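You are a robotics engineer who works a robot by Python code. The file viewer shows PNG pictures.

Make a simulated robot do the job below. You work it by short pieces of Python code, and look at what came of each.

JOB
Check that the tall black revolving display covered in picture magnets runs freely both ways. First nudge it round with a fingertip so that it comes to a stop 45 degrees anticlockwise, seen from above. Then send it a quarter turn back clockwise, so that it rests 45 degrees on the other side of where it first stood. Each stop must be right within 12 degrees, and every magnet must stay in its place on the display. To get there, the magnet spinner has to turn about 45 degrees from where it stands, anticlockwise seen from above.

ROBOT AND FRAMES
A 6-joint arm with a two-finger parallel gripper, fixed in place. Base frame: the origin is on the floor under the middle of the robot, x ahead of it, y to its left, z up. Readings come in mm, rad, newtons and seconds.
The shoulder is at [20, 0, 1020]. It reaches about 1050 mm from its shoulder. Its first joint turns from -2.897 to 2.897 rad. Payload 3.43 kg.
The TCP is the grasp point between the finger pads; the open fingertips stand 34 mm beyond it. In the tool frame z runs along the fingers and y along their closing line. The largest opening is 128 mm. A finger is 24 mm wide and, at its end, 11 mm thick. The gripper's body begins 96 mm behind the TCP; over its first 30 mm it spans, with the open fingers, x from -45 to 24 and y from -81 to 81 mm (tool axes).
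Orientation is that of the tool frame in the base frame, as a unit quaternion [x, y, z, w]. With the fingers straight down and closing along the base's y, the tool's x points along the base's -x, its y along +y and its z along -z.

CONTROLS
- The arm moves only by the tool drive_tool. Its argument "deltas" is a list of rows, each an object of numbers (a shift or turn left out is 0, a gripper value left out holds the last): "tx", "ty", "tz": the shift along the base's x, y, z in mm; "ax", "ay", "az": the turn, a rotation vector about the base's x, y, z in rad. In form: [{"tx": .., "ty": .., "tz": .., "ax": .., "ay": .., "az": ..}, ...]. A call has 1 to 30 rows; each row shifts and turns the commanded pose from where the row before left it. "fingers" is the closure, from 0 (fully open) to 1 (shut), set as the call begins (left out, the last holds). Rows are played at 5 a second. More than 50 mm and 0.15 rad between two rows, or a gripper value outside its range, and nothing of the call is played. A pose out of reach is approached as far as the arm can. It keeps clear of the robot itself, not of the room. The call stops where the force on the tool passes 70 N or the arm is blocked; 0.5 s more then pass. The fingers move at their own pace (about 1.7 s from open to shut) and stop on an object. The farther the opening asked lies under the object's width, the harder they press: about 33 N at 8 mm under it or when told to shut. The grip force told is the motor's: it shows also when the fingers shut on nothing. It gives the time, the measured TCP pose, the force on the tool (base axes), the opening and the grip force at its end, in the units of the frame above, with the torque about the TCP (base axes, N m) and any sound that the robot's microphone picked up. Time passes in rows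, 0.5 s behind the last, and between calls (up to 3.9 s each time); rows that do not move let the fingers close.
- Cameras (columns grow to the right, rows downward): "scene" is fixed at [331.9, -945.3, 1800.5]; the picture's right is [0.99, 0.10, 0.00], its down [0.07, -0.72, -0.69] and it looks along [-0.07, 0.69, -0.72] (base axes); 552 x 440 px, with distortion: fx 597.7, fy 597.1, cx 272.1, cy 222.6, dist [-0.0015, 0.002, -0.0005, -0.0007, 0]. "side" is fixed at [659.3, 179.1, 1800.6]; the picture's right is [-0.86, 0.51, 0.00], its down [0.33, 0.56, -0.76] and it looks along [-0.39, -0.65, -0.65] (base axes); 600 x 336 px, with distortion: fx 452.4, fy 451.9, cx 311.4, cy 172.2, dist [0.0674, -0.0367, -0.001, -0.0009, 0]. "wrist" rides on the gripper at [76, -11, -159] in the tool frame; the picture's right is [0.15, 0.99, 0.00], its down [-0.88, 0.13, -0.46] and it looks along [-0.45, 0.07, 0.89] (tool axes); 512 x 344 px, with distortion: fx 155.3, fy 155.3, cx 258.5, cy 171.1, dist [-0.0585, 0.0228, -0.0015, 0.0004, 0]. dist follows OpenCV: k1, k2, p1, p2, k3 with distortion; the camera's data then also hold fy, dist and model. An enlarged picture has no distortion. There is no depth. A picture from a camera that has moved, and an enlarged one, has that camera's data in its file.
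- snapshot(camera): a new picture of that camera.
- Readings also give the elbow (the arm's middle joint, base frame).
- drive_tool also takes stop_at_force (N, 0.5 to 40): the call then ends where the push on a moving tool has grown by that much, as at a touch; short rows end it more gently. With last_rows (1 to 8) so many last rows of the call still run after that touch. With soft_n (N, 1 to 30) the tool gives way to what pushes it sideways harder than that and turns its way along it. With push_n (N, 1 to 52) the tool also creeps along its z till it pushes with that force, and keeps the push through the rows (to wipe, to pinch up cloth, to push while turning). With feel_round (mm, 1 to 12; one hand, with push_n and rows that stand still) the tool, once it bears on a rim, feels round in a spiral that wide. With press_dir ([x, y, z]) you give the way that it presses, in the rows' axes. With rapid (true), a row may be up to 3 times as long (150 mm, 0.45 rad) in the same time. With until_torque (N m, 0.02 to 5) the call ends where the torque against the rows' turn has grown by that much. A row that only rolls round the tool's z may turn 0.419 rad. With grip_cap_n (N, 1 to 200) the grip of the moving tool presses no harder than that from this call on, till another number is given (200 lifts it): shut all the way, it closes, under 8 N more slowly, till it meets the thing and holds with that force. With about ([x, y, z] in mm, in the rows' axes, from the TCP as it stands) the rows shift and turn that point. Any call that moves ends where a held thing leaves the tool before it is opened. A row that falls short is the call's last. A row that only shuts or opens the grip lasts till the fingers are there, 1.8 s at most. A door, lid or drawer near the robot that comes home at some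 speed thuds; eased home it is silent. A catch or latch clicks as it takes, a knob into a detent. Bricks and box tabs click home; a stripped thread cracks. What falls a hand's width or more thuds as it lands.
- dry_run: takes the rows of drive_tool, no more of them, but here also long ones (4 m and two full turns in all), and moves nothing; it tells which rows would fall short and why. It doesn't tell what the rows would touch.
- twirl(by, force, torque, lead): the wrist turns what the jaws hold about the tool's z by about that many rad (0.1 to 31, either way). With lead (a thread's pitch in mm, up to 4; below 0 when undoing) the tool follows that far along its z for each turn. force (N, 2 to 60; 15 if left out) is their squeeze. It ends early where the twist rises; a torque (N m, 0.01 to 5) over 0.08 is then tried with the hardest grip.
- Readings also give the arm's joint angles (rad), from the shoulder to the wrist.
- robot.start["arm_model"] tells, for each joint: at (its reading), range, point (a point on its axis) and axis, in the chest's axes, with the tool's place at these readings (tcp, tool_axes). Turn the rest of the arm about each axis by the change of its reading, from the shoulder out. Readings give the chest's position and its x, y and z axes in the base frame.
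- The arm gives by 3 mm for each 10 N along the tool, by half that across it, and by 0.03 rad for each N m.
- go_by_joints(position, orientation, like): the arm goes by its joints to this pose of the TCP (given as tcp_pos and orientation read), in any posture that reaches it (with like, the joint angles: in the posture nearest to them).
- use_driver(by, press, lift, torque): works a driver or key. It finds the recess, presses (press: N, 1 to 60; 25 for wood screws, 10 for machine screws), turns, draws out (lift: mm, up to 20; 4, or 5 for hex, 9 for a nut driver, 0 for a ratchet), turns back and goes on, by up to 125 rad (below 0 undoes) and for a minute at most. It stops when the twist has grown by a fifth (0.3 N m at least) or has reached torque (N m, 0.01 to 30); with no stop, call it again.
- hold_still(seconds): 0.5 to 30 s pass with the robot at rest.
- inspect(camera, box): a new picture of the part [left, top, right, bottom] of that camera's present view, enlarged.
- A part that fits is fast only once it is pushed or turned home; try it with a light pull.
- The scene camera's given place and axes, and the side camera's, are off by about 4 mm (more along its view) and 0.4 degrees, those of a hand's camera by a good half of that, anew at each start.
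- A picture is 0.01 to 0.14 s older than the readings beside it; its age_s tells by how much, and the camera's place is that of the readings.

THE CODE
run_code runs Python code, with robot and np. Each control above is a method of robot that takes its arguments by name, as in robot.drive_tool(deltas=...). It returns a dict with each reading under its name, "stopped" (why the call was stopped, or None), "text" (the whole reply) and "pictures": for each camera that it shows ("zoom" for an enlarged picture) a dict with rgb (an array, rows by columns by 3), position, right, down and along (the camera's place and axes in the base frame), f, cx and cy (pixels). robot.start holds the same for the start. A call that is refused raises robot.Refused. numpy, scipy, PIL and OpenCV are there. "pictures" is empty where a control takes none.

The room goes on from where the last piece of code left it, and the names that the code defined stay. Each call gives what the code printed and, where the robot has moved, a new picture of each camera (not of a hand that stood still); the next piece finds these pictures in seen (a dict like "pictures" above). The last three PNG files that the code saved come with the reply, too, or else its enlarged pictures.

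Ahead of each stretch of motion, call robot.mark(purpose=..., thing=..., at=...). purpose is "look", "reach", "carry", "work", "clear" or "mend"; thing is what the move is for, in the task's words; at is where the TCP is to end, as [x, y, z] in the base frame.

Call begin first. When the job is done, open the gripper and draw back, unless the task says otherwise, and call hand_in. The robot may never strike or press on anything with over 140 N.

Request:
begin()

```text
The code runs in /workdir/runs/start0.
t: 0.0
tcp_pos: [17.9, -432.5, 1269.5]
orientation: [0.001, 1.0, 0.0, 0.0]
wrist_force: [0.2, -0.1, -0.1]
torque: [0.05, -0.01, -0.01]
grip_width: 128.0
gripper_force: 0.1
joint angles: [1.576, 0.005, 0.0, 1.407, 0.0, 1.73, -1.576]
elbow: [20.4, -41.9, 1419.2]
chest position: [0.1, 0.5, 1019.1]
chest axes: [[1.0, 0.0002, 0.0], [-0.0002, 1.0, 0.0], [0.0, 0.0, 1.0]]
at 0 s; pictures: scene, wrist, side
```

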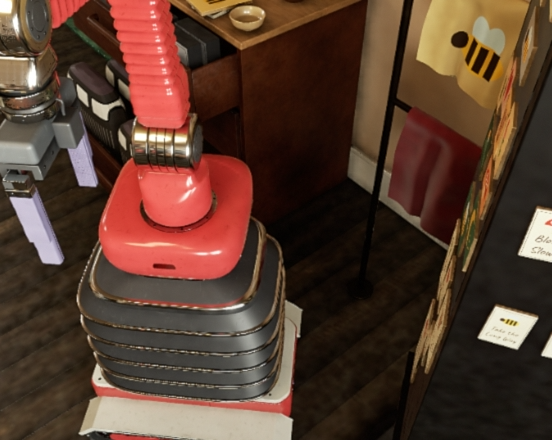

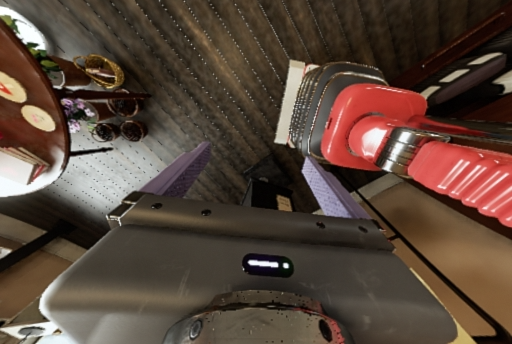

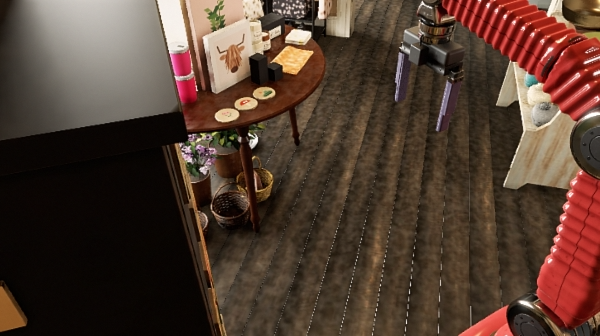

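```python
from PIL import Image
s=robot.start
for k,v in s.items():
    if k not in('pictures',): print(k,v)
for c,p in s['pictures'].items():
    print(c,{k:(v if k!='rgb' else v.shape) for k,v in p.items()})
    im=Image.fromarray(p['rgb']); im=im.resize((im.width*2,im.height*2),Image.LANCZOS); im.save(f'{c}0.png')
```

```text
stopped None
text t: 0.0
tcp_pos: [17.9, -432.5, 1269.5]
orientation: [0.001, 1.0, 0.0, 0.0]
wrist_force: [0.2, -0.1, -0.1]
torque: [0.05, -0.01, -0.01]
grip_width: 128.0
gripper_force: 0.1
joint angles: [1.576, 0.005, 0.0, 1.407, 0.0, 1.73, -1.576]
elbow: [20.4, -41.9, 1419.2]
chest position: [0.1, 0.5, 1019.1]
chest axes: [[1.0, 0.0002, 0.0], [-0.0002, 1.0, 0.0], [0.0, 0.0, 1.0]]
t 0.0
tcp_pos [17.9, -432.5, 1269.5]
orientation [0.001, 1.0, 0.0, 0.0]
wrist_force [0.2, -0.1, -0.1]
torque [0.05, -0.01, -0.01]
grip_width 128.0
gripper_force 0.1
joint angles [1.576, 0.005, 0.0, 1.407, 0.0, 1.73, -1.576]
elbow [20.4, -41.9, 1419.2]
chest position [0.1, 0.5, 1019.1]
chest axes [[1.0, 0.0002, 0.0], [-0.0002, 1.0, 0.0], [0.0, 0.0, 1.0]]
arm_model {'at': [1.57533, 0.00559, 0.0, 1.40604, 0.0, 1.72997, -1.57568], 'range': [[-2.86234, 2.86234], [-1.46608, 2.05949], [0.0, 0.0], [0.03491, 2.56563], [-2.86234, 2.86234], [-2.00713, 2.00713], [-3.00197, 3.00197]], 'point': [[20.0, 0.0, -173.5], [20.0, 0.0, 1.5], [20.0, -0.7, 121.0], [19.8, -42.3, 399.6], [19.2, -162.8, 459.6], [18.0, -432.4, 502.9], [18.0, -432.4, 432.9]], 'axis': [[0.0, 0.0, -1.0], [1.0, -0.0046, 0.0], [0.0, 0.0, 0.0], [1.0, -0.0046, 0.0], [-0.0046, -0.9873, 0.1585], [1.0, -0.0046, 0.0], [0.0, 0.0, -1.0]], 'slides': [False, False, False, False, False, False, False], 'tcp': [18.0, -432.4, 251.9], 'tool_axes': [[-1.0, -0.0003, 0.0], [-0.0003, 1.0, 0.0], [0.0, 0.0, -1.0]]}
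scene {'position': array([ 331.9, -945.3, 1800.5]), 'right': array([0.9949, 0.1006, 0.    ]), 'down': array([ 0.0729, -0.7206, -0.6895]), 'along': array([-0.0694,  0.686 , -0.7243]), 'f': 597.7, 'cx': 272.1, 'cy': 222.6, 'fy': 597.1, 'dist': array([-0.0015,  0.002 , -0.0005, -0.0007,  0.    ]), 'model': 'radial', 'age_s': 0.028, 'rgb': (440, 552, 3)}
wrist {'position': array([ -59.4, -443.4, 1427.2]), 'right': array([-1.476e-01,  9.890e-01, -7.000e-04]), 'down': array([0.8801, 0.1317, 0.4563]), 'along': array([ 0.4513,  0.0667, -0.8898]), 'f': 155.3, 'cx': 258.5, 'cy': 171.1, 'fy': 155.3, 'dist': array([-0.0585,  0.0228, -0.0015,  0.0004,  0.    ]), 'model': 'radial', 'age_s': 0.029, 'rgb': (344, 512, 3)}
side {'position': array([ 659.3,  179.1, 1800.6]), 'right': array([-0.8604,  0.5096,  0.    ]), 'down': array([ 0.3319,  0.5604, -0.7588]), 'along': array([-0.3866, -0.6529, -0.6513]), 'f': 452.4, 'cx': 311.4, 'cy': 172.2, 'fy': 451.9, 'dist': array([ 0.0674, -0.0367, -0.001 , -0.0009,  0.    ]), 'model': 'radial', 'age_s': 0.049, 'rgb': (336, 600, 3)}
at 0 s; pictures: scene0.png, wrist0.png, side0.png
```

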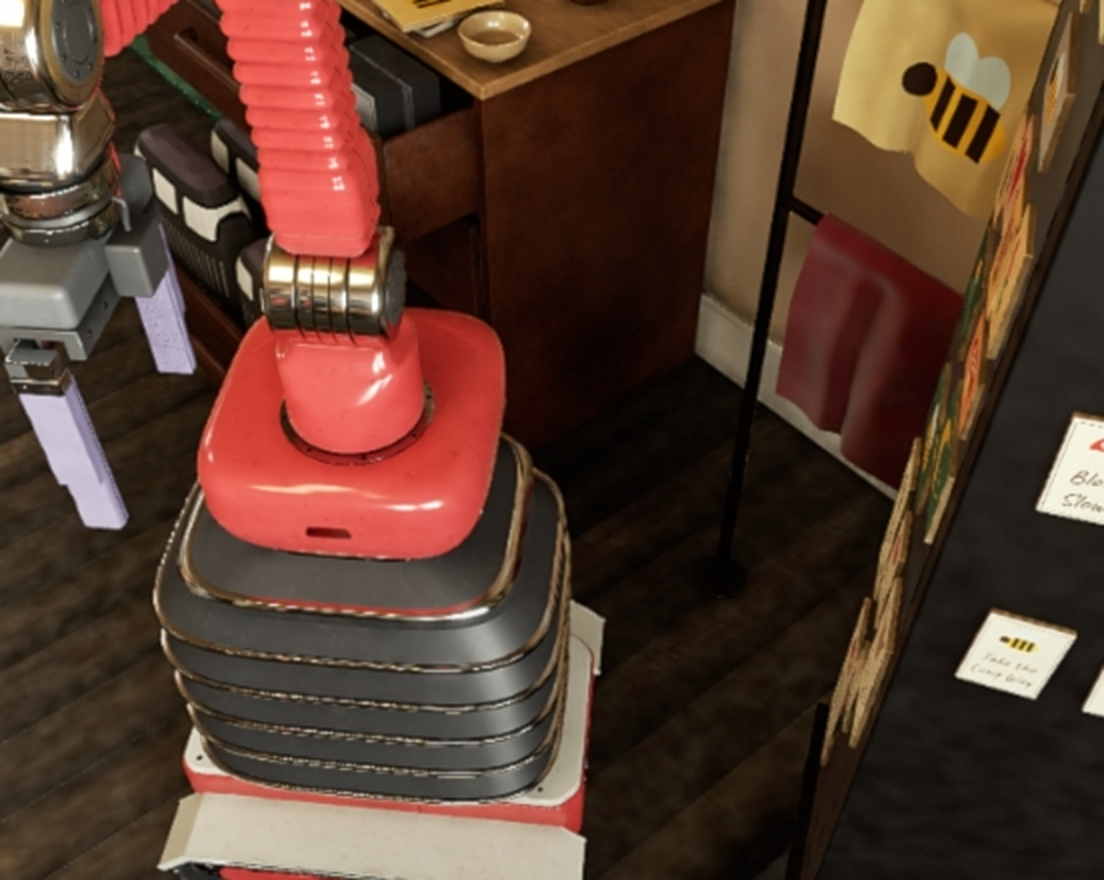

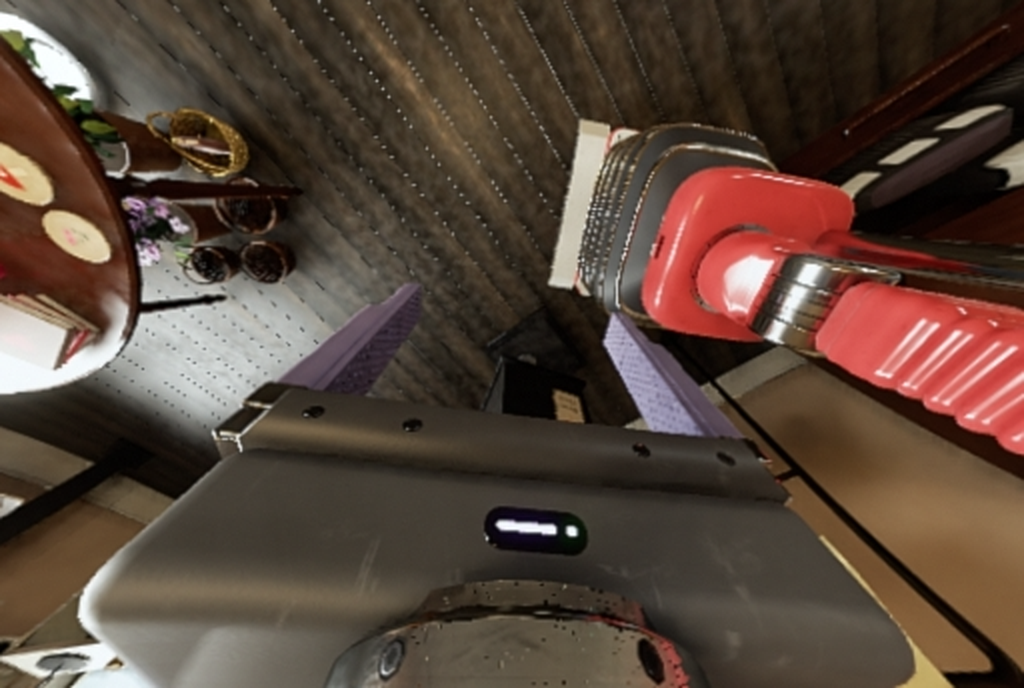

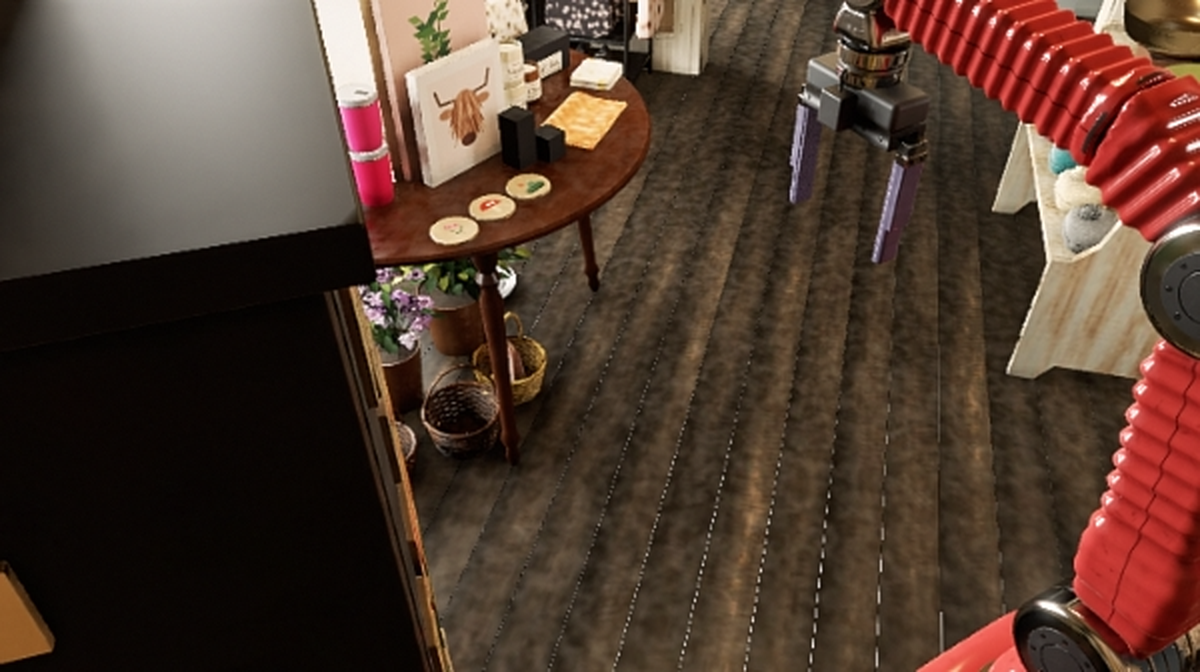

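```python
def save(p,name,gain=1.0,gamma=1.0,scale=1):
    a=p['rgb'].astype(float)/255
    a=np.clip(a*gain,0,1)**gamma
    im=Image.fromarray((a*255).astype(np.uint8))
    if scale!=1: im=im.resize((int(im.width*scale),int(im.height*scale)),Image.LANCZOS)
    im.save(name)
r=robot.inspect(camera='wrist',box=[216,140,316,220]); zw0=r['pictures']['zoom']; print(r['text']); print({k:(v if k!='rgb' else v.shape) for k,v in zw0.items()})
save(zw0,'a.png',gamma=0.55)
save(s['pictures']['side'],'b.png',gamma=0.45,scale=2)
save(s['pictures']['scene'],'c.png',gamma=0.5,scale=2)
```

```text
4.27 times; it has an f, cx and cy of its own
{'position': array([ -59.4, -443.4, 1427.2]), 'right': array([-1.476e-01,  9.890e-01, -7.000e-04]), 'down': array([0.8801, 0.1317, 0.4563]), 'along': array([ 0.4513,  0.0667, -0.8898]), 'f': 662.6, 'cx': 223.3, 'cy': 133.7, 'age_s': 0.029, 'rgb': (346, 512, 3)}
at 0 s; pictures: a.png, b.png, c.png
```

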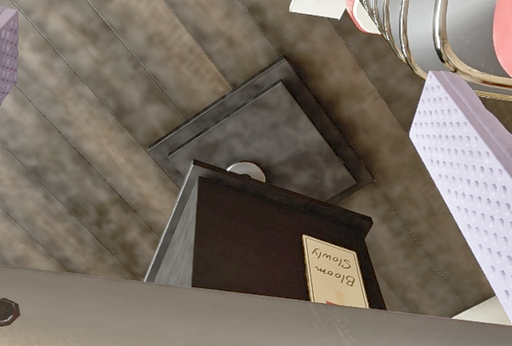

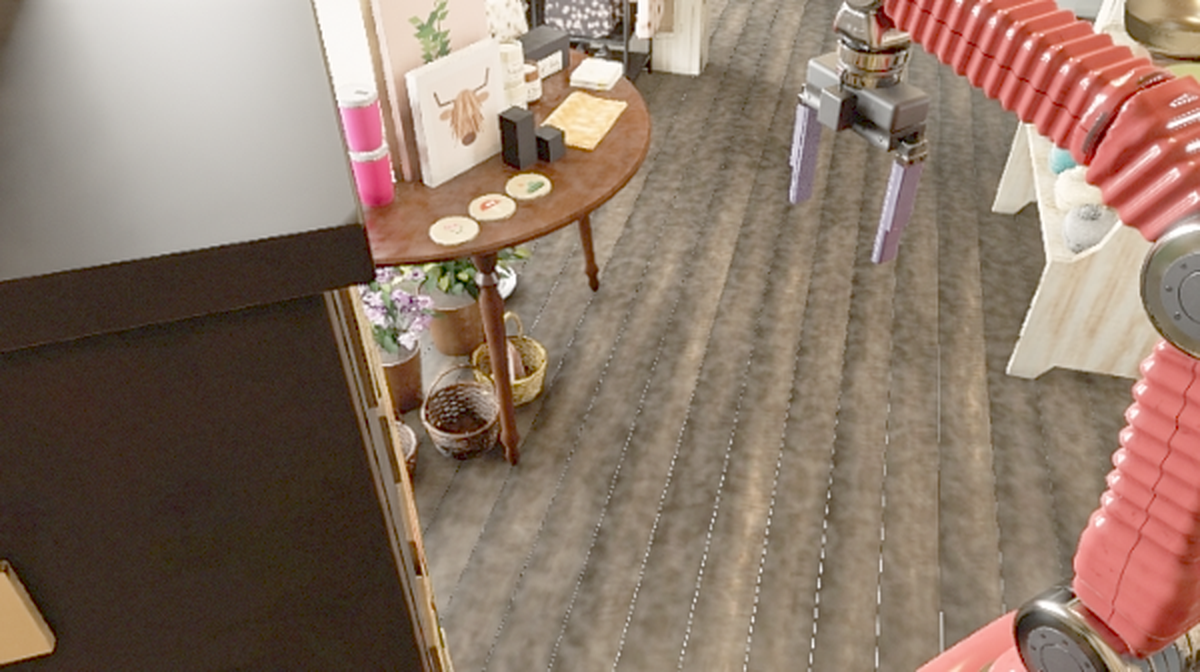

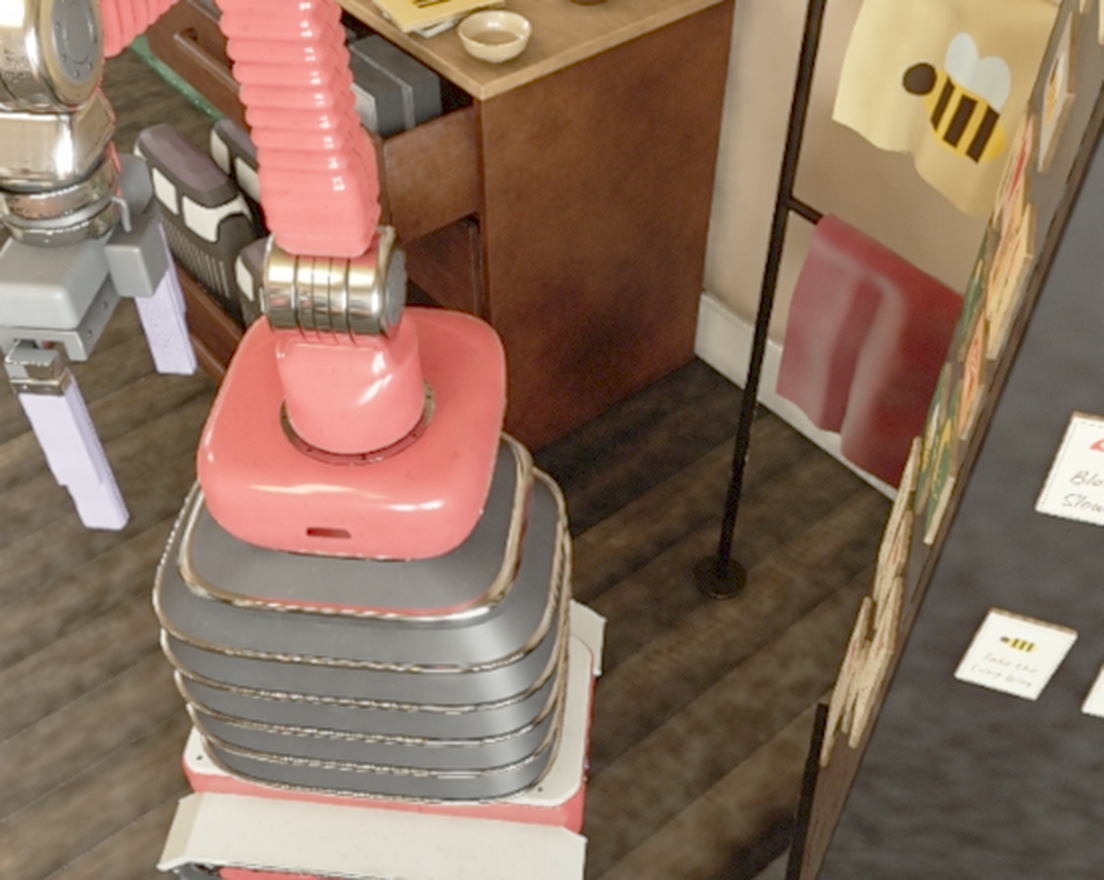

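```python
import cv2
def ray(p,u,v):
    if 'dist' in p:
        K=np.array([[p['f'],0,p['cx']],[0,p.get('fy',p['f']),p['cy']],[0,0,1]])
        x,y=cv2.undistortPointsIter(np.array([[[u,v]]],float),K,np.array(p['dist'],float),None,None,(3,100,1e-9))[0,0]
    else:
        x=(u-p['cx'])/p['f'];y=(v-p['cy'])/p['f']
    d=np.array(p['along'])+x*np.array(p['right'])+y*np.array(p['down'])
    return np.array(p['position'],float),d/np.linalg.norm(d)
def onz(p,u,v,z):
    o,d=ray(p,u,v);return o+d*(z-o[2])/d[2]
def proj(p,P):
    P=np.atleast_2d(P)-p['position']
    x=P@p['right'];y=P@p['down'];z=P@p['along']
    x=x/z;y=y/z
    if 'dist' in p:
        k1,k2,p1,p2,k3=p['dist'];r2=x*x+y*y
        g=1+k1*r2+k2*r2*r2+k3*r2**3
        x,y=x*g+2*p1*x*y+p2*(r2+2*x*x),y*g+p1*(r2+2*y*y)+2*p2*x*y
    return np.stack([p['cx']+p['f']*x,p['cy']+p.get('fy',p['f'])*y],1)
np.set_printoptions(precision=3,suppress=True,linewidth=150)
for z in (0,20,40):
    Ps=[onz(zw0,*uv,z) for uv in [(148,150),(285,57),(373,180)]]
    print(z,Ps,(Ps[0]+Ps[2])/2,np.linalg.norm(Ps[0]-Ps[1]),np.linalg.norm(Ps[1]-Ps[2]))
for z in (100,200,300,400,500):
    Ps=[onz(zw0,*uv,z) for uv in [(192,160),(372,218),(145,280)]]
    d=Ps[1]-Ps[0];e=Ps[2]-Ps[0]
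    print(z,Ps,np.linalg.norm(d),np.degrees(np.arctan2(d[1],d[0])),np.degrees(np.arctan2(e[1],e[0])))
sd=s['pictures']['side'];sc=s['pictures']['scene']
for z in (1500,1550,1600,1650):
    Ps=[onz(sd,*uv,z) for uv in [(180.5,111.5),(0,140),(156,0)]]
    d=Ps[1]-Ps[0];e=Ps[2]-Ps[0]
    print(z,Ps,np.degrees(np.arctan2(d[1],d[0])),np.degrees(np.arctan2(e[1],e[0])))
zs0=robot.inspect(camera='side',box=[100,70,260,180])['pictures']['zoom'];save(zs0,'a.png',gamma=0.5)
zs1=robot.inspect(camera='side',box=[120,140,320,336])['pictures']['zoom'];save(zs1,'b.png',gamma=0.5)
zc0=robot.inspect(camera='scene',box=[372,280,552,440])['pictures']['zoom'];save(zc0,'c.png',gamma=0.5)
```

```text
0 [array([ 736.204, -512.369,    0.   ]), array([ 448.809, -226.071,    0.   ]), array([738.052,  54.49 ,   0.   ])] [ 737.128 -228.94     0.   ] 405.6632119946026 402.95906312335853
20 [array([ 725.055, -511.403,   20.   ]), array([ 441.687, -229.117,   20.   ]), array([726.877,  47.513,  20.   ])] [ 725.966 -231.945   20.   ] 399.9784696740505 397.31221526568817
40 [array([ 713.906, -510.436,   40.   ]), array([ 434.565, -232.162,   40.   ]), array([715.702,  40.536,  40.   ])] [ 714.804 -234.95    40.   ] 394.29372735349835 391.66536740801774
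100 [array([ 691.564, -405.016,  100.   ]), array([786.385,  43.838, 100.   ]), array([1056.007, -478.881,  100.   ])] 458.76015235333193 78.07163755176374 -11.457392505097792
200 [array([ 634.982, -407.908,  200.   ]), array([722.658,   7.126, 200.   ]), array([ 971.965, -476.208,  200.   ])] 424.19413725739076 78.07163755176371 -11.457392505097777
300 [array([ 578.399, -410.801,  300.   ]), array([658.931, -29.586, 300.   ]), array([ 887.923, -473.534,  300.   ])] 389.62812216144954 78.07163755176373 -11.457392505097777
400 [array([ 521.817, -413.693,  400.   ]), array([595.204, -66.297, 400.   ]), array([ 803.881, -470.861,  400.   ])] 355.06210706550826 78.07163755176376 -11.457392505097785
500 [array([ 465.234, -416.585,  500.   ]), array([ 531.477, -103.009,  500.   ]), array([ 719.839, -468.187,  500.   ])] 320.4960919695671 78.07163755176373 -11.457392505097776
1500 [array([ 558.917, -298.392, 1500.   ]), array([ 743.742, -339.835, 1500.   ]), array([ 478.81 , -668.845, 1500.   ])] -12.638267507933136 -102.2018732224991
1550 [array([ 575.614, -218.969, 1550.   ]), array([ 729.697, -253.518, 1550.   ]), array([ 508.831, -527.803, 1550.   ])] -12.638267507933177 -102.2018732224991
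1600 [array([ 592.311, -139.546, 1600.   ]), array([ 715.651, -167.202, 1600.   ]), array([ 538.853, -386.761, 1600.   ])] -12.638267507933161 -102.20187322249912
1650 [array([ 609.008,  -60.123, 1650.   ]), array([ 701.605,  -80.885, 1650.   ]), array([ 568.875, -245.719, 1650.   ])] -12.638267507933186 -102.2018732224991
at 0 s; pictures: a.png, b.png, c.png
```

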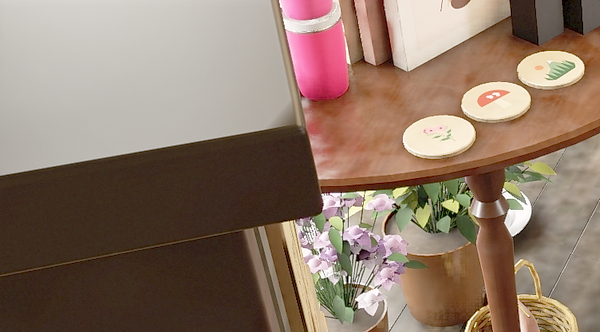

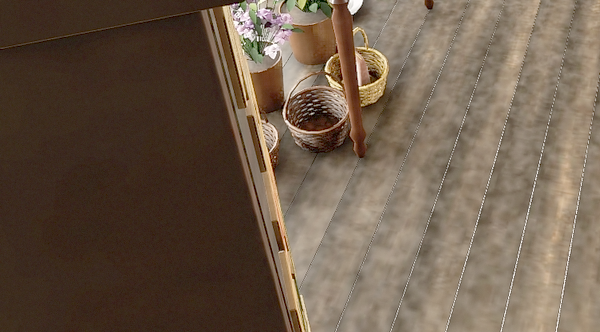

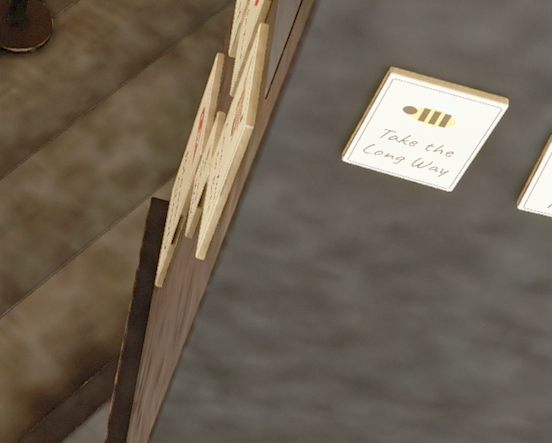

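```python
zw1=robot.inspect(camera='wrist',box=[240,150,304,200])['pictures']['zoom'];save(zw1,'a.png',gamma=0.5,scale=2)
zc1=robot.inspect(camera='scene',box=[402,0,552,160])['pictures']['zoom'];save(zc1,'b.png',gamma=0.6,scale=2)
zc2=robot.inspect(camera='scene',box=[402,140,552,300])['pictures']['zoom'];save(zc2,'c.png',gamma=0.6,scale=2)
for z in (zw1,zc1,zc2,zc0,zs0,zs1): print({k:(v if k!='rgb' else v.shape) for k,v in z.items() if k in('f','cx','cy','rgb')})
```

```text
{'f': 1067.2, 'cx': 162.1, 'cy': 145.4, 'rgb': (346, 512, 3)}
{'f': 1652.6, 'cx': -227.8, 'cy': 615.9, 'rgb': (443, 552, 3)}
{'f': 1650.9, 'cx': -227.0, 'cy': 228.3, 'rgb': (443, 552, 3)}
{'f': 1649.3, 'cx': -226.2, 'cy': -158.6, 'rgb': (443, 552, 3)}
{'f': 1370.3, 'cx': 693.2, 'cy': 308.1, 'rgb': (332, 600, 3)}
{'f': 769.9, 'cx': 453.5, 'cy': 54.7, 'rgb': (332, 600, 3)}
at 0 s; pictures: a.png, b.png, c.png
```

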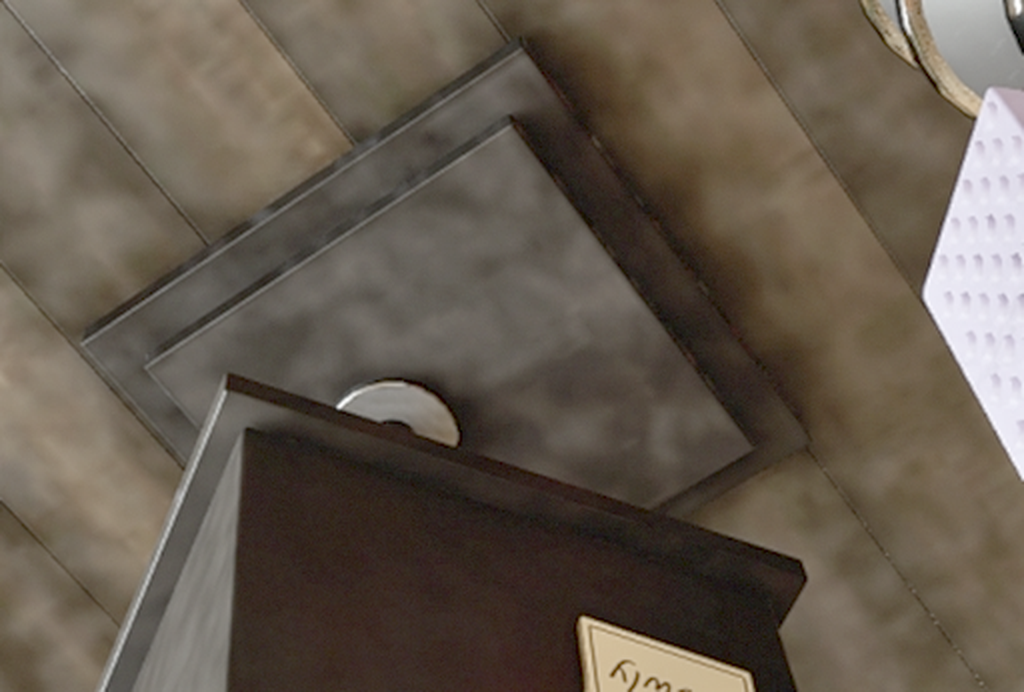

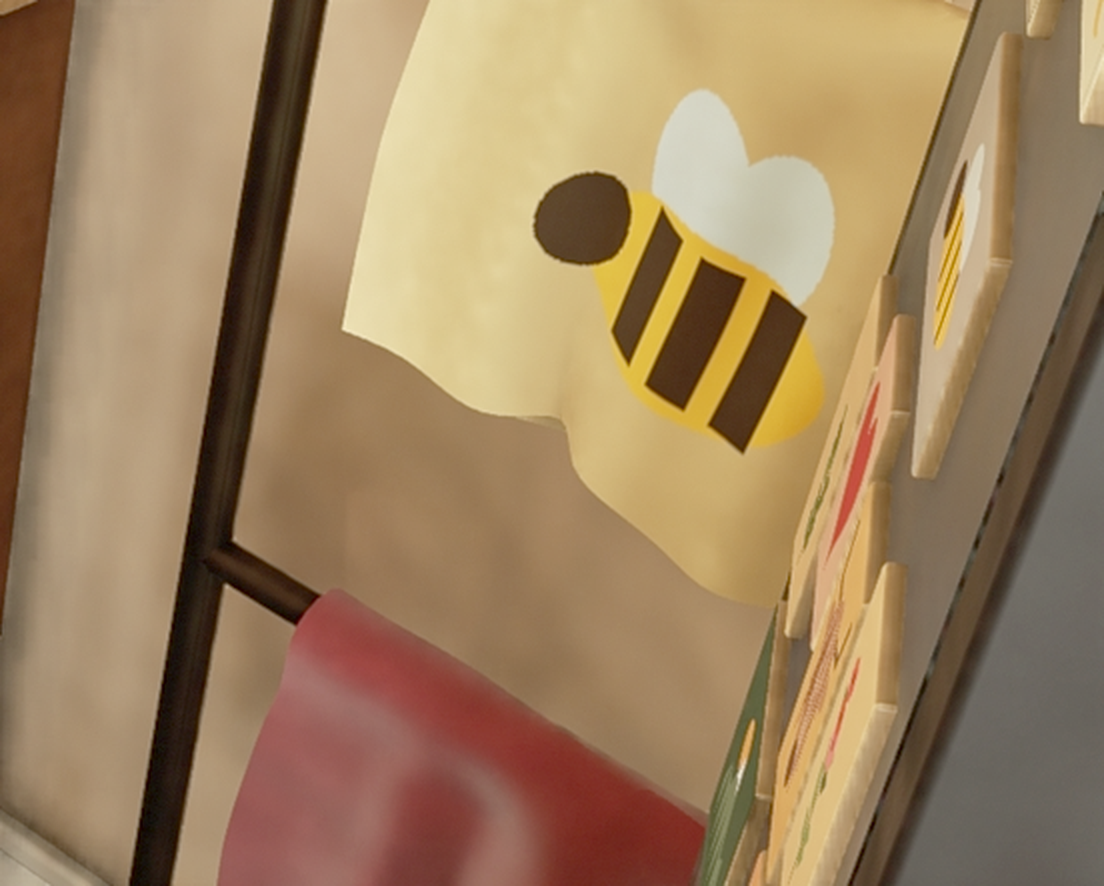

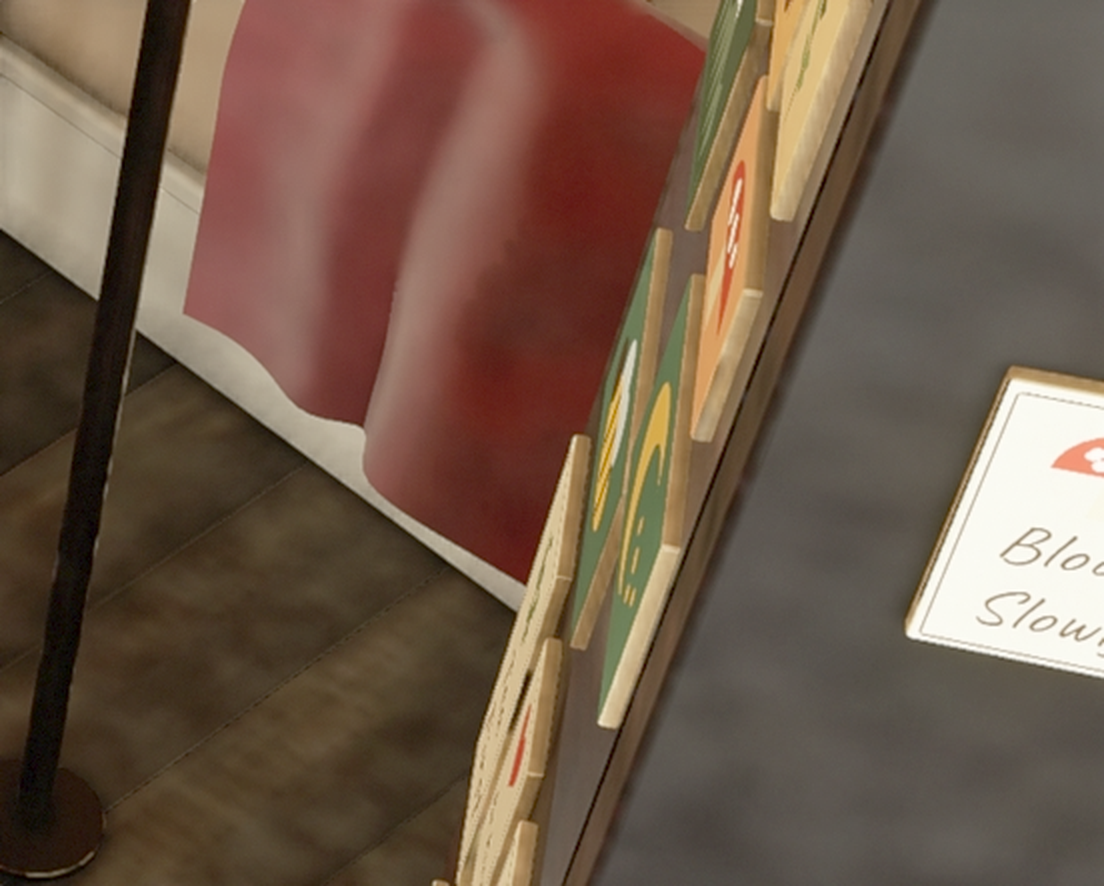

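```python
def tri(rs):
    A=np.zeros((3,3));b=np.zeros(3)
    for o,d in rs:
        M=np.eye(3)-np.outer(d,d);A+=M;b+=M@o
    P=np.linalg.solve(A,b)
    return P,[np.linalg.norm(np.cross(P-o,d)) for o,d in rs]
def tri2(rs):
    A=np.zeros((2,2));b=np.zeros(2)
    for o,d in rs:
        d=d[:2]/np.linalg.norm(d[:2]);M=np.eye(2)-np.outer(d,d);A+=M;b+=M@o[:2]
    P=np.linalg.solve(A,b)
    return P,[float((P-o[:2])@np.array([-d[1],d[0]])/np.linalg.norm(d[:2])) for o,d in rs]
az=lambda r:np.degrees(np.arctan2(r[1][1],r[1][0]))
B,e=tri([ray(zw1,403,288.5),ray(zc0,152,197)]);print('B',B,e)
A=onz(zw1,114,195,B[2]);print('A',A,np.linalg.norm(A-B))
print('colA',onz(zw1,123,215,B[2]))
# edge (-x,-y)
for r in [ray(zw1,123,215),ray(zw1,114,345),ray(zc0,317,0),ray(zc0,150,442),ray(zc2,462,0),ray(zc2,296,442),ray(zc1,551,150),ray(zc1,436,442)]: print(az(r))
print(tri2([ray(zw1,114,345),ray(zc2,462,0)]))
# edge (-x,+y)
rs=[ray(zw1,390,314),ray(zw1,402,345),ray(zc1,486,0),ray(zc1,445,135),ray(zs1,203,10),ray(zs1,285,331),ray(zs1,208,10),ray(zs1,290,331)]
for r in rs: print(az(r))
print(tri2([rs[1],rs[2],rs[4]]))
for z in (40,60,80,100,150): print(z,onz(zw1,199,218,z))
```

```text
B [611.125 -56.993 394.407] [np.float64(3.3247210234170983), np.float64(3.3247210234172186)]
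A [ 533.783 -409.814  394.407] 361.1979756905083
colA [ 557.989 -396.5    394.407]
4.3441511125898105
4.295074162617696
67.79333384667561
67.59658408200698
67.91958952257843
67.77433315385737
67.97331836698082
68.09668698695438
(array([ 554.195, -397.317]), [1.4809927762223343e-13, -9.797698428858492e-15])
28.125845845312124
28.291393060651643
71.5400343238391
71.44345196950596
-98.41472375776833
-98.00127751823308
-98.81615725643452
-98.60764508940156
(array([621.591, -76.902]), [-0.04056178874510249, 0.18643386439906215, 0.1593316779876616])
40 [ 758.057 -265.949   40.   ]
60 [ 746.271 -268.508   60.   ]
80 [ 734.486 -271.066   80.   ]
100 [ 722.7   -273.625  100.   ]
150 [ 693.236 -280.021  150.   ]
at 0 s; pictures: none, as the robot has not moved
```

```python
C=np.array([747.,-270.5]);H=164.;TH0=np.radians(-12.0)
def uv(a): return np.array([np.cos(a),np.sin(a)])
def facept(k,th,sv,z,off=0):
    # face k normal = TH0+th+k*90deg ; s along anticlockwise tangent
    a=TH0+th+k*np.pi/2;n=uv(a);t=uv(a+np.pi/2)
    sv=np.asarray(sv,float);z=np.asarray(z,float)
    xy=C+(H+off)*n+sv[...,None]*t
    return np.concatenate([xy,z[...,None]],-1)
def rect(ps,k,th,off=0,z0=700,z1=1700,sc=1.0,gamma=0.6):
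    S,Z=np.meshgrid(np.arange(-200,200,1/sc),np.arange(z1,z0,-1/sc))
    P=facept(k,th,S,Z,off).reshape(-1,3)
    out=np.zeros(S.shape+(3,),np.uint8)
    for p in ps:
        q=proj(p,P).reshape(S.shape+(2,)).astype(np.float32)
        ok=(((P-p['position'])@p['along'])>10).reshape(S.shape)&(q[...,0]>=0)&(q[...,1]>=0)&(q[...,0]<p['rgb'].shape[1]-1)&(q[...,1]<p['rgb'].shape[0]-1)
        im=cv2.remap(p['rgb'],q[...,0],q[...,1],cv2.INTER_CUBIC)
        out[ok]=im[ok]
    out=np.ascontiguousarray(((out/255.)**gamma*255).astype(np.uint8))
    for z in range(z0,z1,100):
        y=int((z1-z)*sc);cv2.line(out,(0,y),(12,y),(0,255,0),1);cv2.putText(out,str(z),(0,y-3),0,0.4,(0,255,0))
    for sv in(-H,H): 
        x=int((sv+200)*sc)
        for y in range(0,out.shape[0],20): cv2.line(out,(x,y),(x,y+4),(0,255,255),1)
    return out
ims=[rect([sd],1,0,0),rect([sc,zc0,zc1,zc2],2,0,7),rect([sc,zc0,zc1,zc2],3,0,0)]
Image.fromarray(np.hstack(ims)).save('a.png')
print('ladder foot',onz(sc,360,290,0),'dresser corner',onz(sc,348,178,0),'wall',onz(sc,445,248,100))
for z in (900,1000,1100,1200): print(onz(sc,406,0,z))
```

```text
ladder foot [523.19  445.009   0.   ] dresser corner [ 469.791 1068.765    0.   ] wall [832.178 598.942 100.   ]
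[575.631 937.814 900.   ]
[ 548.564  728.695 1000.   ]
[ 521.498  519.577 1100.   ]
[ 494.432  310.458 1200.   ]
at 0 s; pictures: a.png
```

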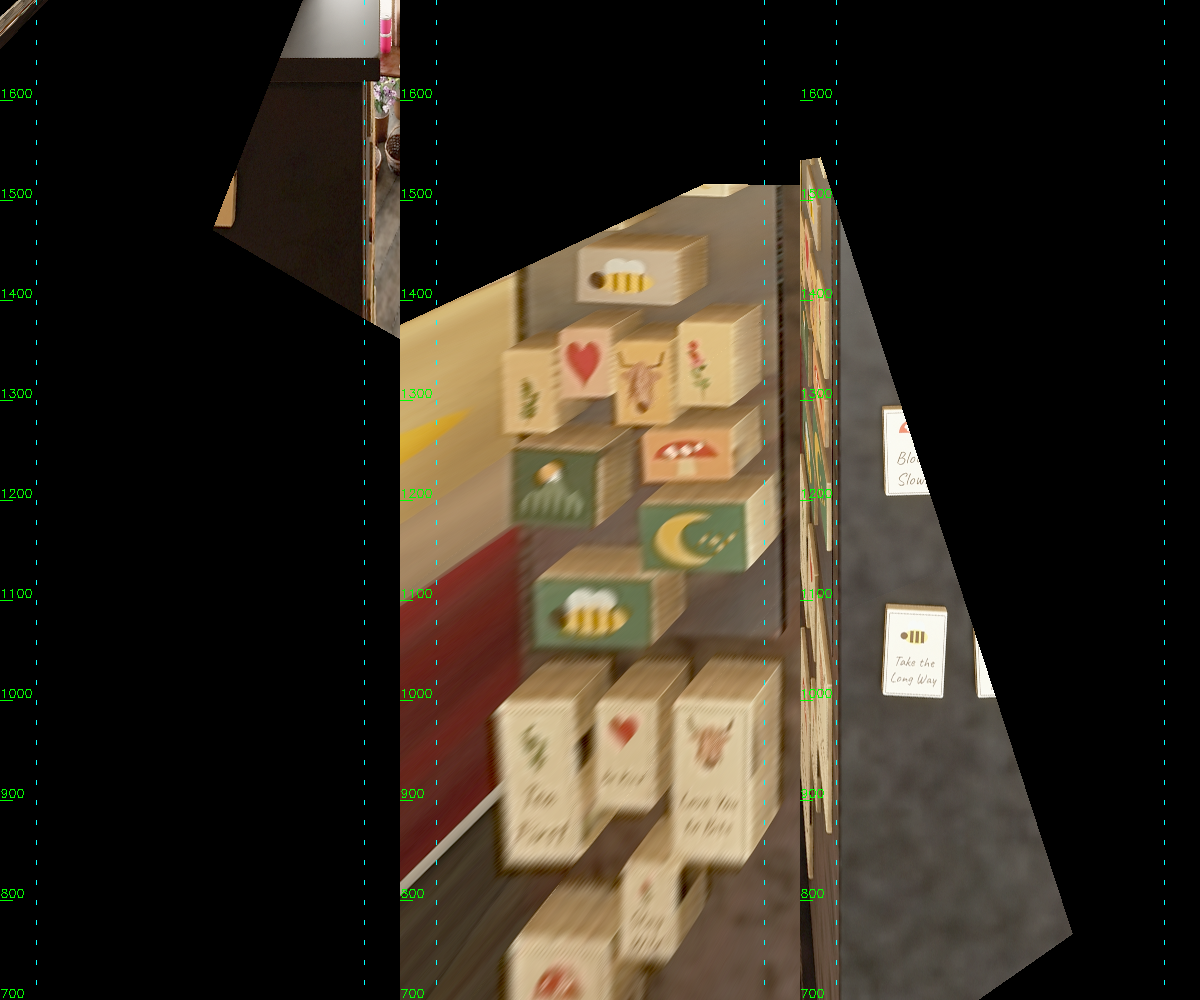

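```python
from scipy.spatial.transform import Rotation as Rot, Slerp
from scipy.optimize import least_squares
w0=s['pictures']['wrist']
print('rung',tri([ray(sc,394,101),ray(w0,397,235)]))
Pr=tri([ray(sc,394,101),ray(w0,397,235)])[0]
for q in [(412,108),(480,148)]: print(onz(sc,*q,Pr[2]+8))
am=s['arm_model']
def fk(q):
    T=np.eye(4);pts=[]
    for i in range(7):
        ax=np.array(am['axis'][i]);p=np.array(am['point'][i])
        pts.append((T@np.r_[p,1])[:3]+[0,0,1019])
        if np.linalg.norm(ax)<.5: continue
        R=Rot.from_rotvec(ax/np.linalg.norm(ax)*(q[i]-am['at'][i])).as_matrix()
        M=np.eye(4);M[:3,:3]=R;M[:3,3]=p-R@p;T=T@M
    return (T@np.r_[am['tcp'],1])[:3]+[0,0,1018],T[:3,:3]@np.array(am['tool_axes']).T,np.array(pts)
def ik(P,R,q0):
    def f(x):
        p,r,_=fk(x);return np.r_[(p-P)/300,Rot.from_matrix(r@R.T).as_rotvec(),x[2]]
    o=least_squares(f,np.array(q0,float));return o.x,o.cost
def toolR(yaw,pitch):
    y,p=np.radians([yaw,pitch])
    z=np.array([np.cos(y)*np.cos(p),np.sin(y)*np.cos(p),-np.sin(p)]);Y=np.array([-np.sin(y),np.cos(y),0])
    return np.stack([np.cross(Y,z),Y,z],1)
TIP=np.array([[x,y,34.] for x in(-12,12) for y in(-11,11)])
def pushpose(k,th,sv,z,yaw,pitch,gap=0):
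    R=toolR(yaw,pitch);a=TH0+np.radians(th)+k*np.pi/2;n=np.r_[uv(a),0]
    tipc=facept(k,np.radians(th),sv,z)
    dep=-(((TIP-[0,0,34])@R.T)@n).min()
    return tipc+n*(dep+gap)-34*R[:,2],R
q=s['joint angles']
q=np.array([0,0,0,1.5,0,0.5,0])
for a in [(1,0,128,1415,-45,25,25),(1,0,128,1415,-45,25),(1,22,128,1415,-35,25),(1,45,128,1415,-22,25),(2,45,-125,1415,-10,25),(2,20,-125,1415,-15,25),(2,0,-125,1415,-20,25),(2,-20,-125,1415,-28,25),(2,-45,-125,1415,-35,25)]:
    P,R=pushpose(*a);q,c=ik(P,R,q);print(a,P,q,round(c,6),fk(q)[2][5],fk(q)[2][3])
```

```text
rung (array([525.084, 437.673, 845.876]), [np.float64(6.831954886956313), np.float64(6.831954886956395)])
[571.132 410.542 853.876]
[729.192 257.786 853.876]
(1, 0, 128, 1415, -45, 25, 25) [ 641.796  -25.503 1429.369] [-0.286  0.146 -0.     1.202 -1.002  1.234  1.136] 0.0 [ 480.941  135.352 1536.446] [ 113.637   27.495 1408.764]
(1, 0, 128, 1415, -45, 25) [ 636.598  -49.956 1429.369] [-0.239  0.114  0.     1.242 -0.985  1.192  1.116] 0.0 [ 475.743  110.898 1536.446] [ 102.861   20.161 1411.653]
(1, 22, 128, 1415, -35, 25) [ 565.251 -102.352 1429.369] [-0.078 -0.166  0.     1.544 -0.81   0.921  0.901] 0.0 [ 378.908   28.127 1536.446] [  -6.281   -2.066 1419.972]
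(1, 45, 128, 1415, -22, 25) [ 516.06  -182.353 1429.369] [ 0.328 -0.308 -0.     1.666 -0.083  0.652  0.09 ] 0.0 [ 305.141  -97.136 1536.446] [ -58.299   26.665 1412.203]
(2, 45, -125, 1415, -10, 25) [ 501.63  -255.742 1429.369] [ 0.698 -0.224 -0.     1.596  0.672  0.815 -0.739] 0.0 [ 277.602 -216.24  1536.446] [ -17.829   31.741 1417.784]
(2, 20, -125, 1415, -15, 25) [ 528.556 -162.813 1429.369] [ 0.345 -0.295  0.     1.655  0.125  0.652 -0.135] 0.0 [ 308.824 -103.936 1536.446] [ -52.779   26.181 1413.299]
(2, 0, -125, 1415, -20, 25) [ 577.207 -102.232 1429.369] [ 0.071 -0.205  0.     1.579 -0.402  0.689  0.438] 0.0 [ 363.443  -24.429 1536.446] [ -21.562    2.95  1418.667]
(2, -20, -125, 1415, -28, 25) [ 642.011  -60.033 1429.369] [-0.111 -0.006  0.     1.381 -0.74   0.861  0.818] 0.0 [ 441.156   46.764 1536.446] [  57.417    4.15  1419.067]
(2, -45, -125, 1415, -35, 25) [ 732.466  -39.804 1429.369] [-0.171  0.307  0.     0.987 -0.831  1.043  0.901] 0.0 [ 546.123   90.675 1536.446] [ 176.291   26.935 1388.087]
at 0 s; pictures: none, as the robot has not moved
```

```python
cmdP=np.array(s['tcp_pos'],float);cmdR=Rot.from_quat(s['orientation']).as_matrix()
def rows_from(poses):
    P,R=cmdP,cmdR;rows=[]
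    for p,r in poses:
        d=p-P;a=Rot.from_matrix(r@R.T).as_rotvec()
        rows.append(dict(tx=float(d[0]),ty=float(d[1]),tz=float(d[2]),ax=float(a[0]),ay=float(a[1]),az=float(a[2])));P,R=p,r
    return rows
def maxstep(rows): return max(np.linalg.norm([r['tx'],r['ty'],r['tz']]) for r in rows),max(np.linalg.norm([r['ax'],r['ay'],r['az']]) for r in rows)
def ease(n):
    t=np.arange(1,n+1)/n;return t*t*(3-2*t)
def line(P1,R1,n,P0=None,R0=None):
    P0=cmdP if P0 is None else P0;R0=cmdR if R0 is None else R0
    sl=Slerp([0,1],Rot.from_matrix([R0,R1]))
    return [(P0+(np.array(P1)-P0)*u,sl(u).as_matrix()) for u in ease(n)]
def drive(poses,**kw):
    global cmdP,cmdR,last
    r=robot.drive_tool(deltas=rows_from(poses),**kw);last=r
    if r['stopped']:
        cmdP=np.array(r['tcp_pos'],float);cmdR=Rot.from_quat(r['orientation']).as_matrix()
    else: cmdP,cmdR=poses[-1]
    print(r['text']);print('stopped',r['stopped'],'err',np.array(r['tcp_pos'])-poses[-1][0],Rot.from_matrix(Rot.from_quat(r['orientation']).as_matrix()@poses[-1][1].T).as_rotvec())
    return r
W1=np.array([460.,-55,1425]);ps=line(W1,toolR(-32,27),22)
rows=rows_from(ps);print(maxstep(rows));d=robot.dry_run(deltas=rows);print(d['text'])
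q=np.array(s['joint angles'])
for p,r in ps[::3]:
    q,c=ik(p,r,q);print(p,q,fk(q)[2][5])
```

```text
(np.float64(40.91740839216555), np.float64(0.08290591005053687))
would fall short: row 9, 10, 11, 12, 13, 14, 15, 16, 17, 18, 19, 20, 21, 22 (row 9: the arm would meet the robot's body; short by 32.0 mm and 0.07 rad; another posture of the arm reaches the last pose)
[  20.557 -430.231 1270.435] [ 1.573 -0.001 -0.     1.412  0.007  1.729 -1.567] [  18.945 -429.764 1522.429]
[  56.43  -399.6   1283.052] [ 1.537 -0.087 -0.     1.474  0.093  1.722 -1.476] [  33.23  -392.372 1533.873]
[ 123.692 -342.167 1306.71 ] [ 1.442 -0.246  0.     1.58   0.238  1.682 -1.278] [  61.473 -320.138 1549.876]
[ 208.89  -269.418 1336.677] [ 1.223 -0.432  0.     1.691  0.349  1.547 -0.95 ] [ 101.748 -225.365 1560.345]
[ 298.572 -192.84  1368.221] [ 0.749 -0.565  0.     1.767  0.204  1.266 -0.41 ] [ 152.085 -122.899 1560.665]
[ 379.286 -123.92  1396.61 ] [ 0.157 -0.555 -0.     1.783 -0.306  1.061  0.311] [ 206.305  -29.587 1553.109]
[ 437.579  -74.144 1417.114] [-0.162 -0.459 -0.     1.752 -0.7    1.051  0.782] [ 251.511   37.742 1544.054]
[ 460.  -55. 1425.] [-0.249 -0.407  0.     1.729 -0.827  1.064  0.928] [ 270.34    63.513 1539.952]
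at 0 s; pictures: scene, wrist, side
```

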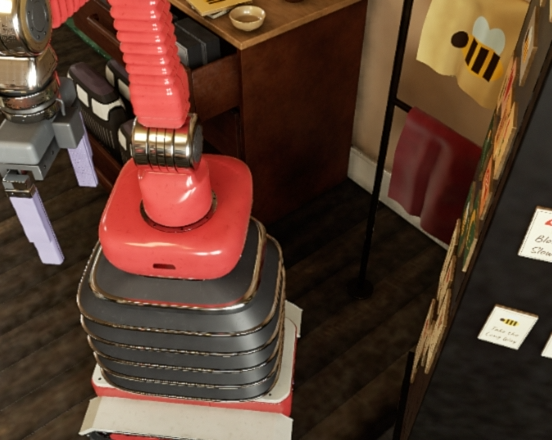

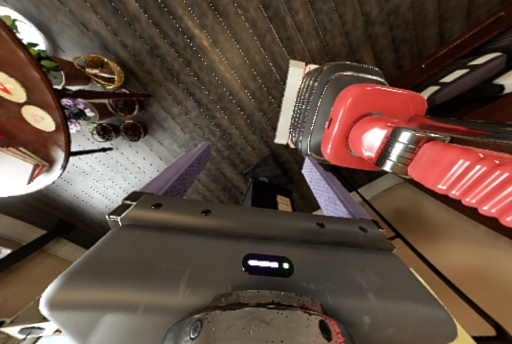

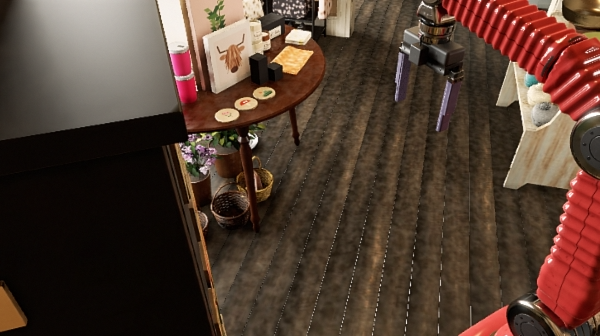

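```python
def dry(poses):
    return robot.dry_run(deltas=rows_from(poses))['text']
def jpath(q0,q1,n):
    return [fk(q0+(q1-q0)*u)[:2] for u in ease(n)]
q0,_=ik(cmdP,cmdR,s['joint angles'])
for W,yaw,pit in [((460,-55,1425),-32,27),((480,-45,1425),-32,27),((480,-45,1425),-32,40),((500,-30,1430),-35,35)]:
    q1,_=ik(np.array(W,float),toolR(yaw,pit),[0,0,0,1.5,0,.8,0])
    ps=jpath(q0,q1,24);print(W,yaw,pit,q1,maxstep(rows_from(ps)),dry(ps))
for pit in (25,35,45):
    seq=[(1,0,128,1415,-45,pit,25),(1,0,128,1415,-45,pit),(1,22,128,1415,-35,pit),(1,45,128,1415,-22,pit),(2,45,-170,1415,-15,pit,40),(2,45,-125,1415,-10,pit,30),(2,45,-125,1415,-10,pit),(2,20,-125,1415,-15,pit),(2,0,-125,1415,-20,pit),(2,-20,-125,1415,-28,pit),(2,-45,-125,1415,-35,pit)]
    pp=[pushpose(*a) for a in seq]
    q1,_=ik(*pp[0],[0,0,0,1.5,0,.8,0])
    print(pit,dry(jpath(q0,q1,10)+pp))
```

```text
(460, -55, 1425) -32 27 [-0.249 -0.407  0.     1.729 -0.827  1.064  0.928] (np.float64(41.70683162780988), np.float64(0.11443845802941026)) every row is in reach
(480, -45, 1425) -32 27 [-0.266 -0.356 -0.     1.693 -0.844  1.066  0.954] (np.float64(43.59360507588606), np.float64(0.11515677236691237)) every row is in reach
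(480, -45, 1425) -32 40 [-0.189 -0.258  0.     1.49  -0.581  1.25   0.742] (np.float64(43.11261039197947), np.float64(0.0906157073716959)) every row is in reach
(500, -30, 1430) -35 35 [-0.275 -0.22   0.     1.491 -0.736  1.239  0.899] (np.float64(45.35894028926443), np.float64(0.10240622340590119)) every row is in reach
25 would fall short: row 15, 16, 17 (row 15: the arm would meet the robot's body; short by 18.0 mm and 0.017 rad; another posture of the arm reaches the last pose)
35 every row is in reach
45 would fall short: row 21 (row 21: the arm is stretched; short by 32.0 mm and 0.035 rad; no clear posture reaches the last pose from here; it does with the tool turned by [0.0, -0.454, 0.262] rad about the base axes)
at 0 s; pictures: scene, wrist, side
```

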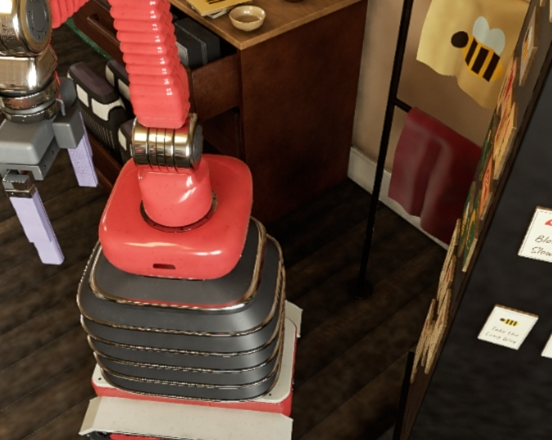

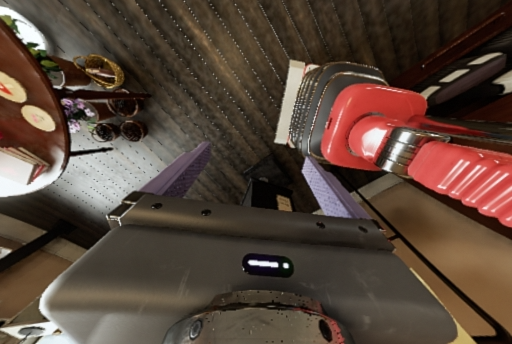

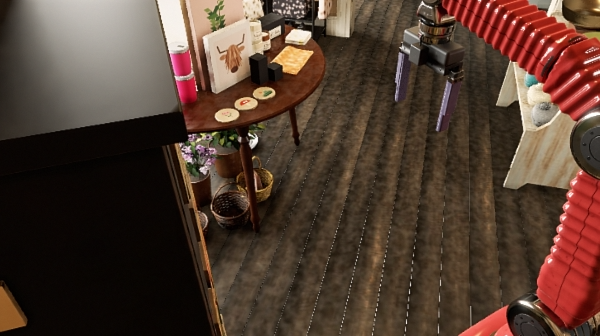

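```python
W1=np.array([490.,-40,1432])
q1,_=ik(W1,toolR(-33,35),[0,0,0,1.5,0,.8,0])
ps=jpath(q0,q1,23);print(maxstep(rows_from(ps)),min(np.linalg.norm((p+34*r[:,2])[:2]-C) for p,r in ps))
t=dry(ps);print(t)
if t.startswith('every'):
    robot.mark(purpose='reach',thing='magnet spinner',at=W1.tolist())
    r=drive(ps,fingers=1.0)
    w1=robot.snapshot(camera='wrist')['pictures']['wrist']
    save(w1,'a.png',gamma=0.7,scale=2)
    zw2=robot.inspect(camera='wrist',box=[170,90,370,230])['pictures']['zoom'];save(zw2,'b.png',gamma=0.7,scale=2)
    Image.fromarray(np.hstack([rect([w1,zw2],2,0,0),rect([w1,zw2],2,0,8)])).save('c.png')
```

```text
(np.float64(46.195807563853954), np.float64(0.1049756913817283)) 284.4540430279189
every row is in reach
t: 5.6
tcp_pos: [489.8, -40.5, 1432.9]
orientation: [0.25, 0.851, -0.131, 0.442]
wrist_force: [0.5, 0.2, 0.1]
torque: [0.01, 0.01, 0.01]
grip_width: 0.2
gripper_force: 26.0
joint angles: [-0.234, -0.258, 0.0, 1.511, -0.688, 1.206, 0.826]
elbow: [-40.8, -15.6, 1417.0]
joints allow a turn about the tool's z of: [2.094, -3.84]
chest position: [0.2, 0.5, 1019.1]
chest axes: [[1.0, 0.0002, -0.0001], [-0.0002, 1.0, 0.0], [0.0001, 0.0, 1.0]]
stopped None err [-0.2 -0.5  0.9] [-0.001  0.002  0.003]
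at 6 s; pictures: scene, wrist, side, a.png, b.png, c.png
```

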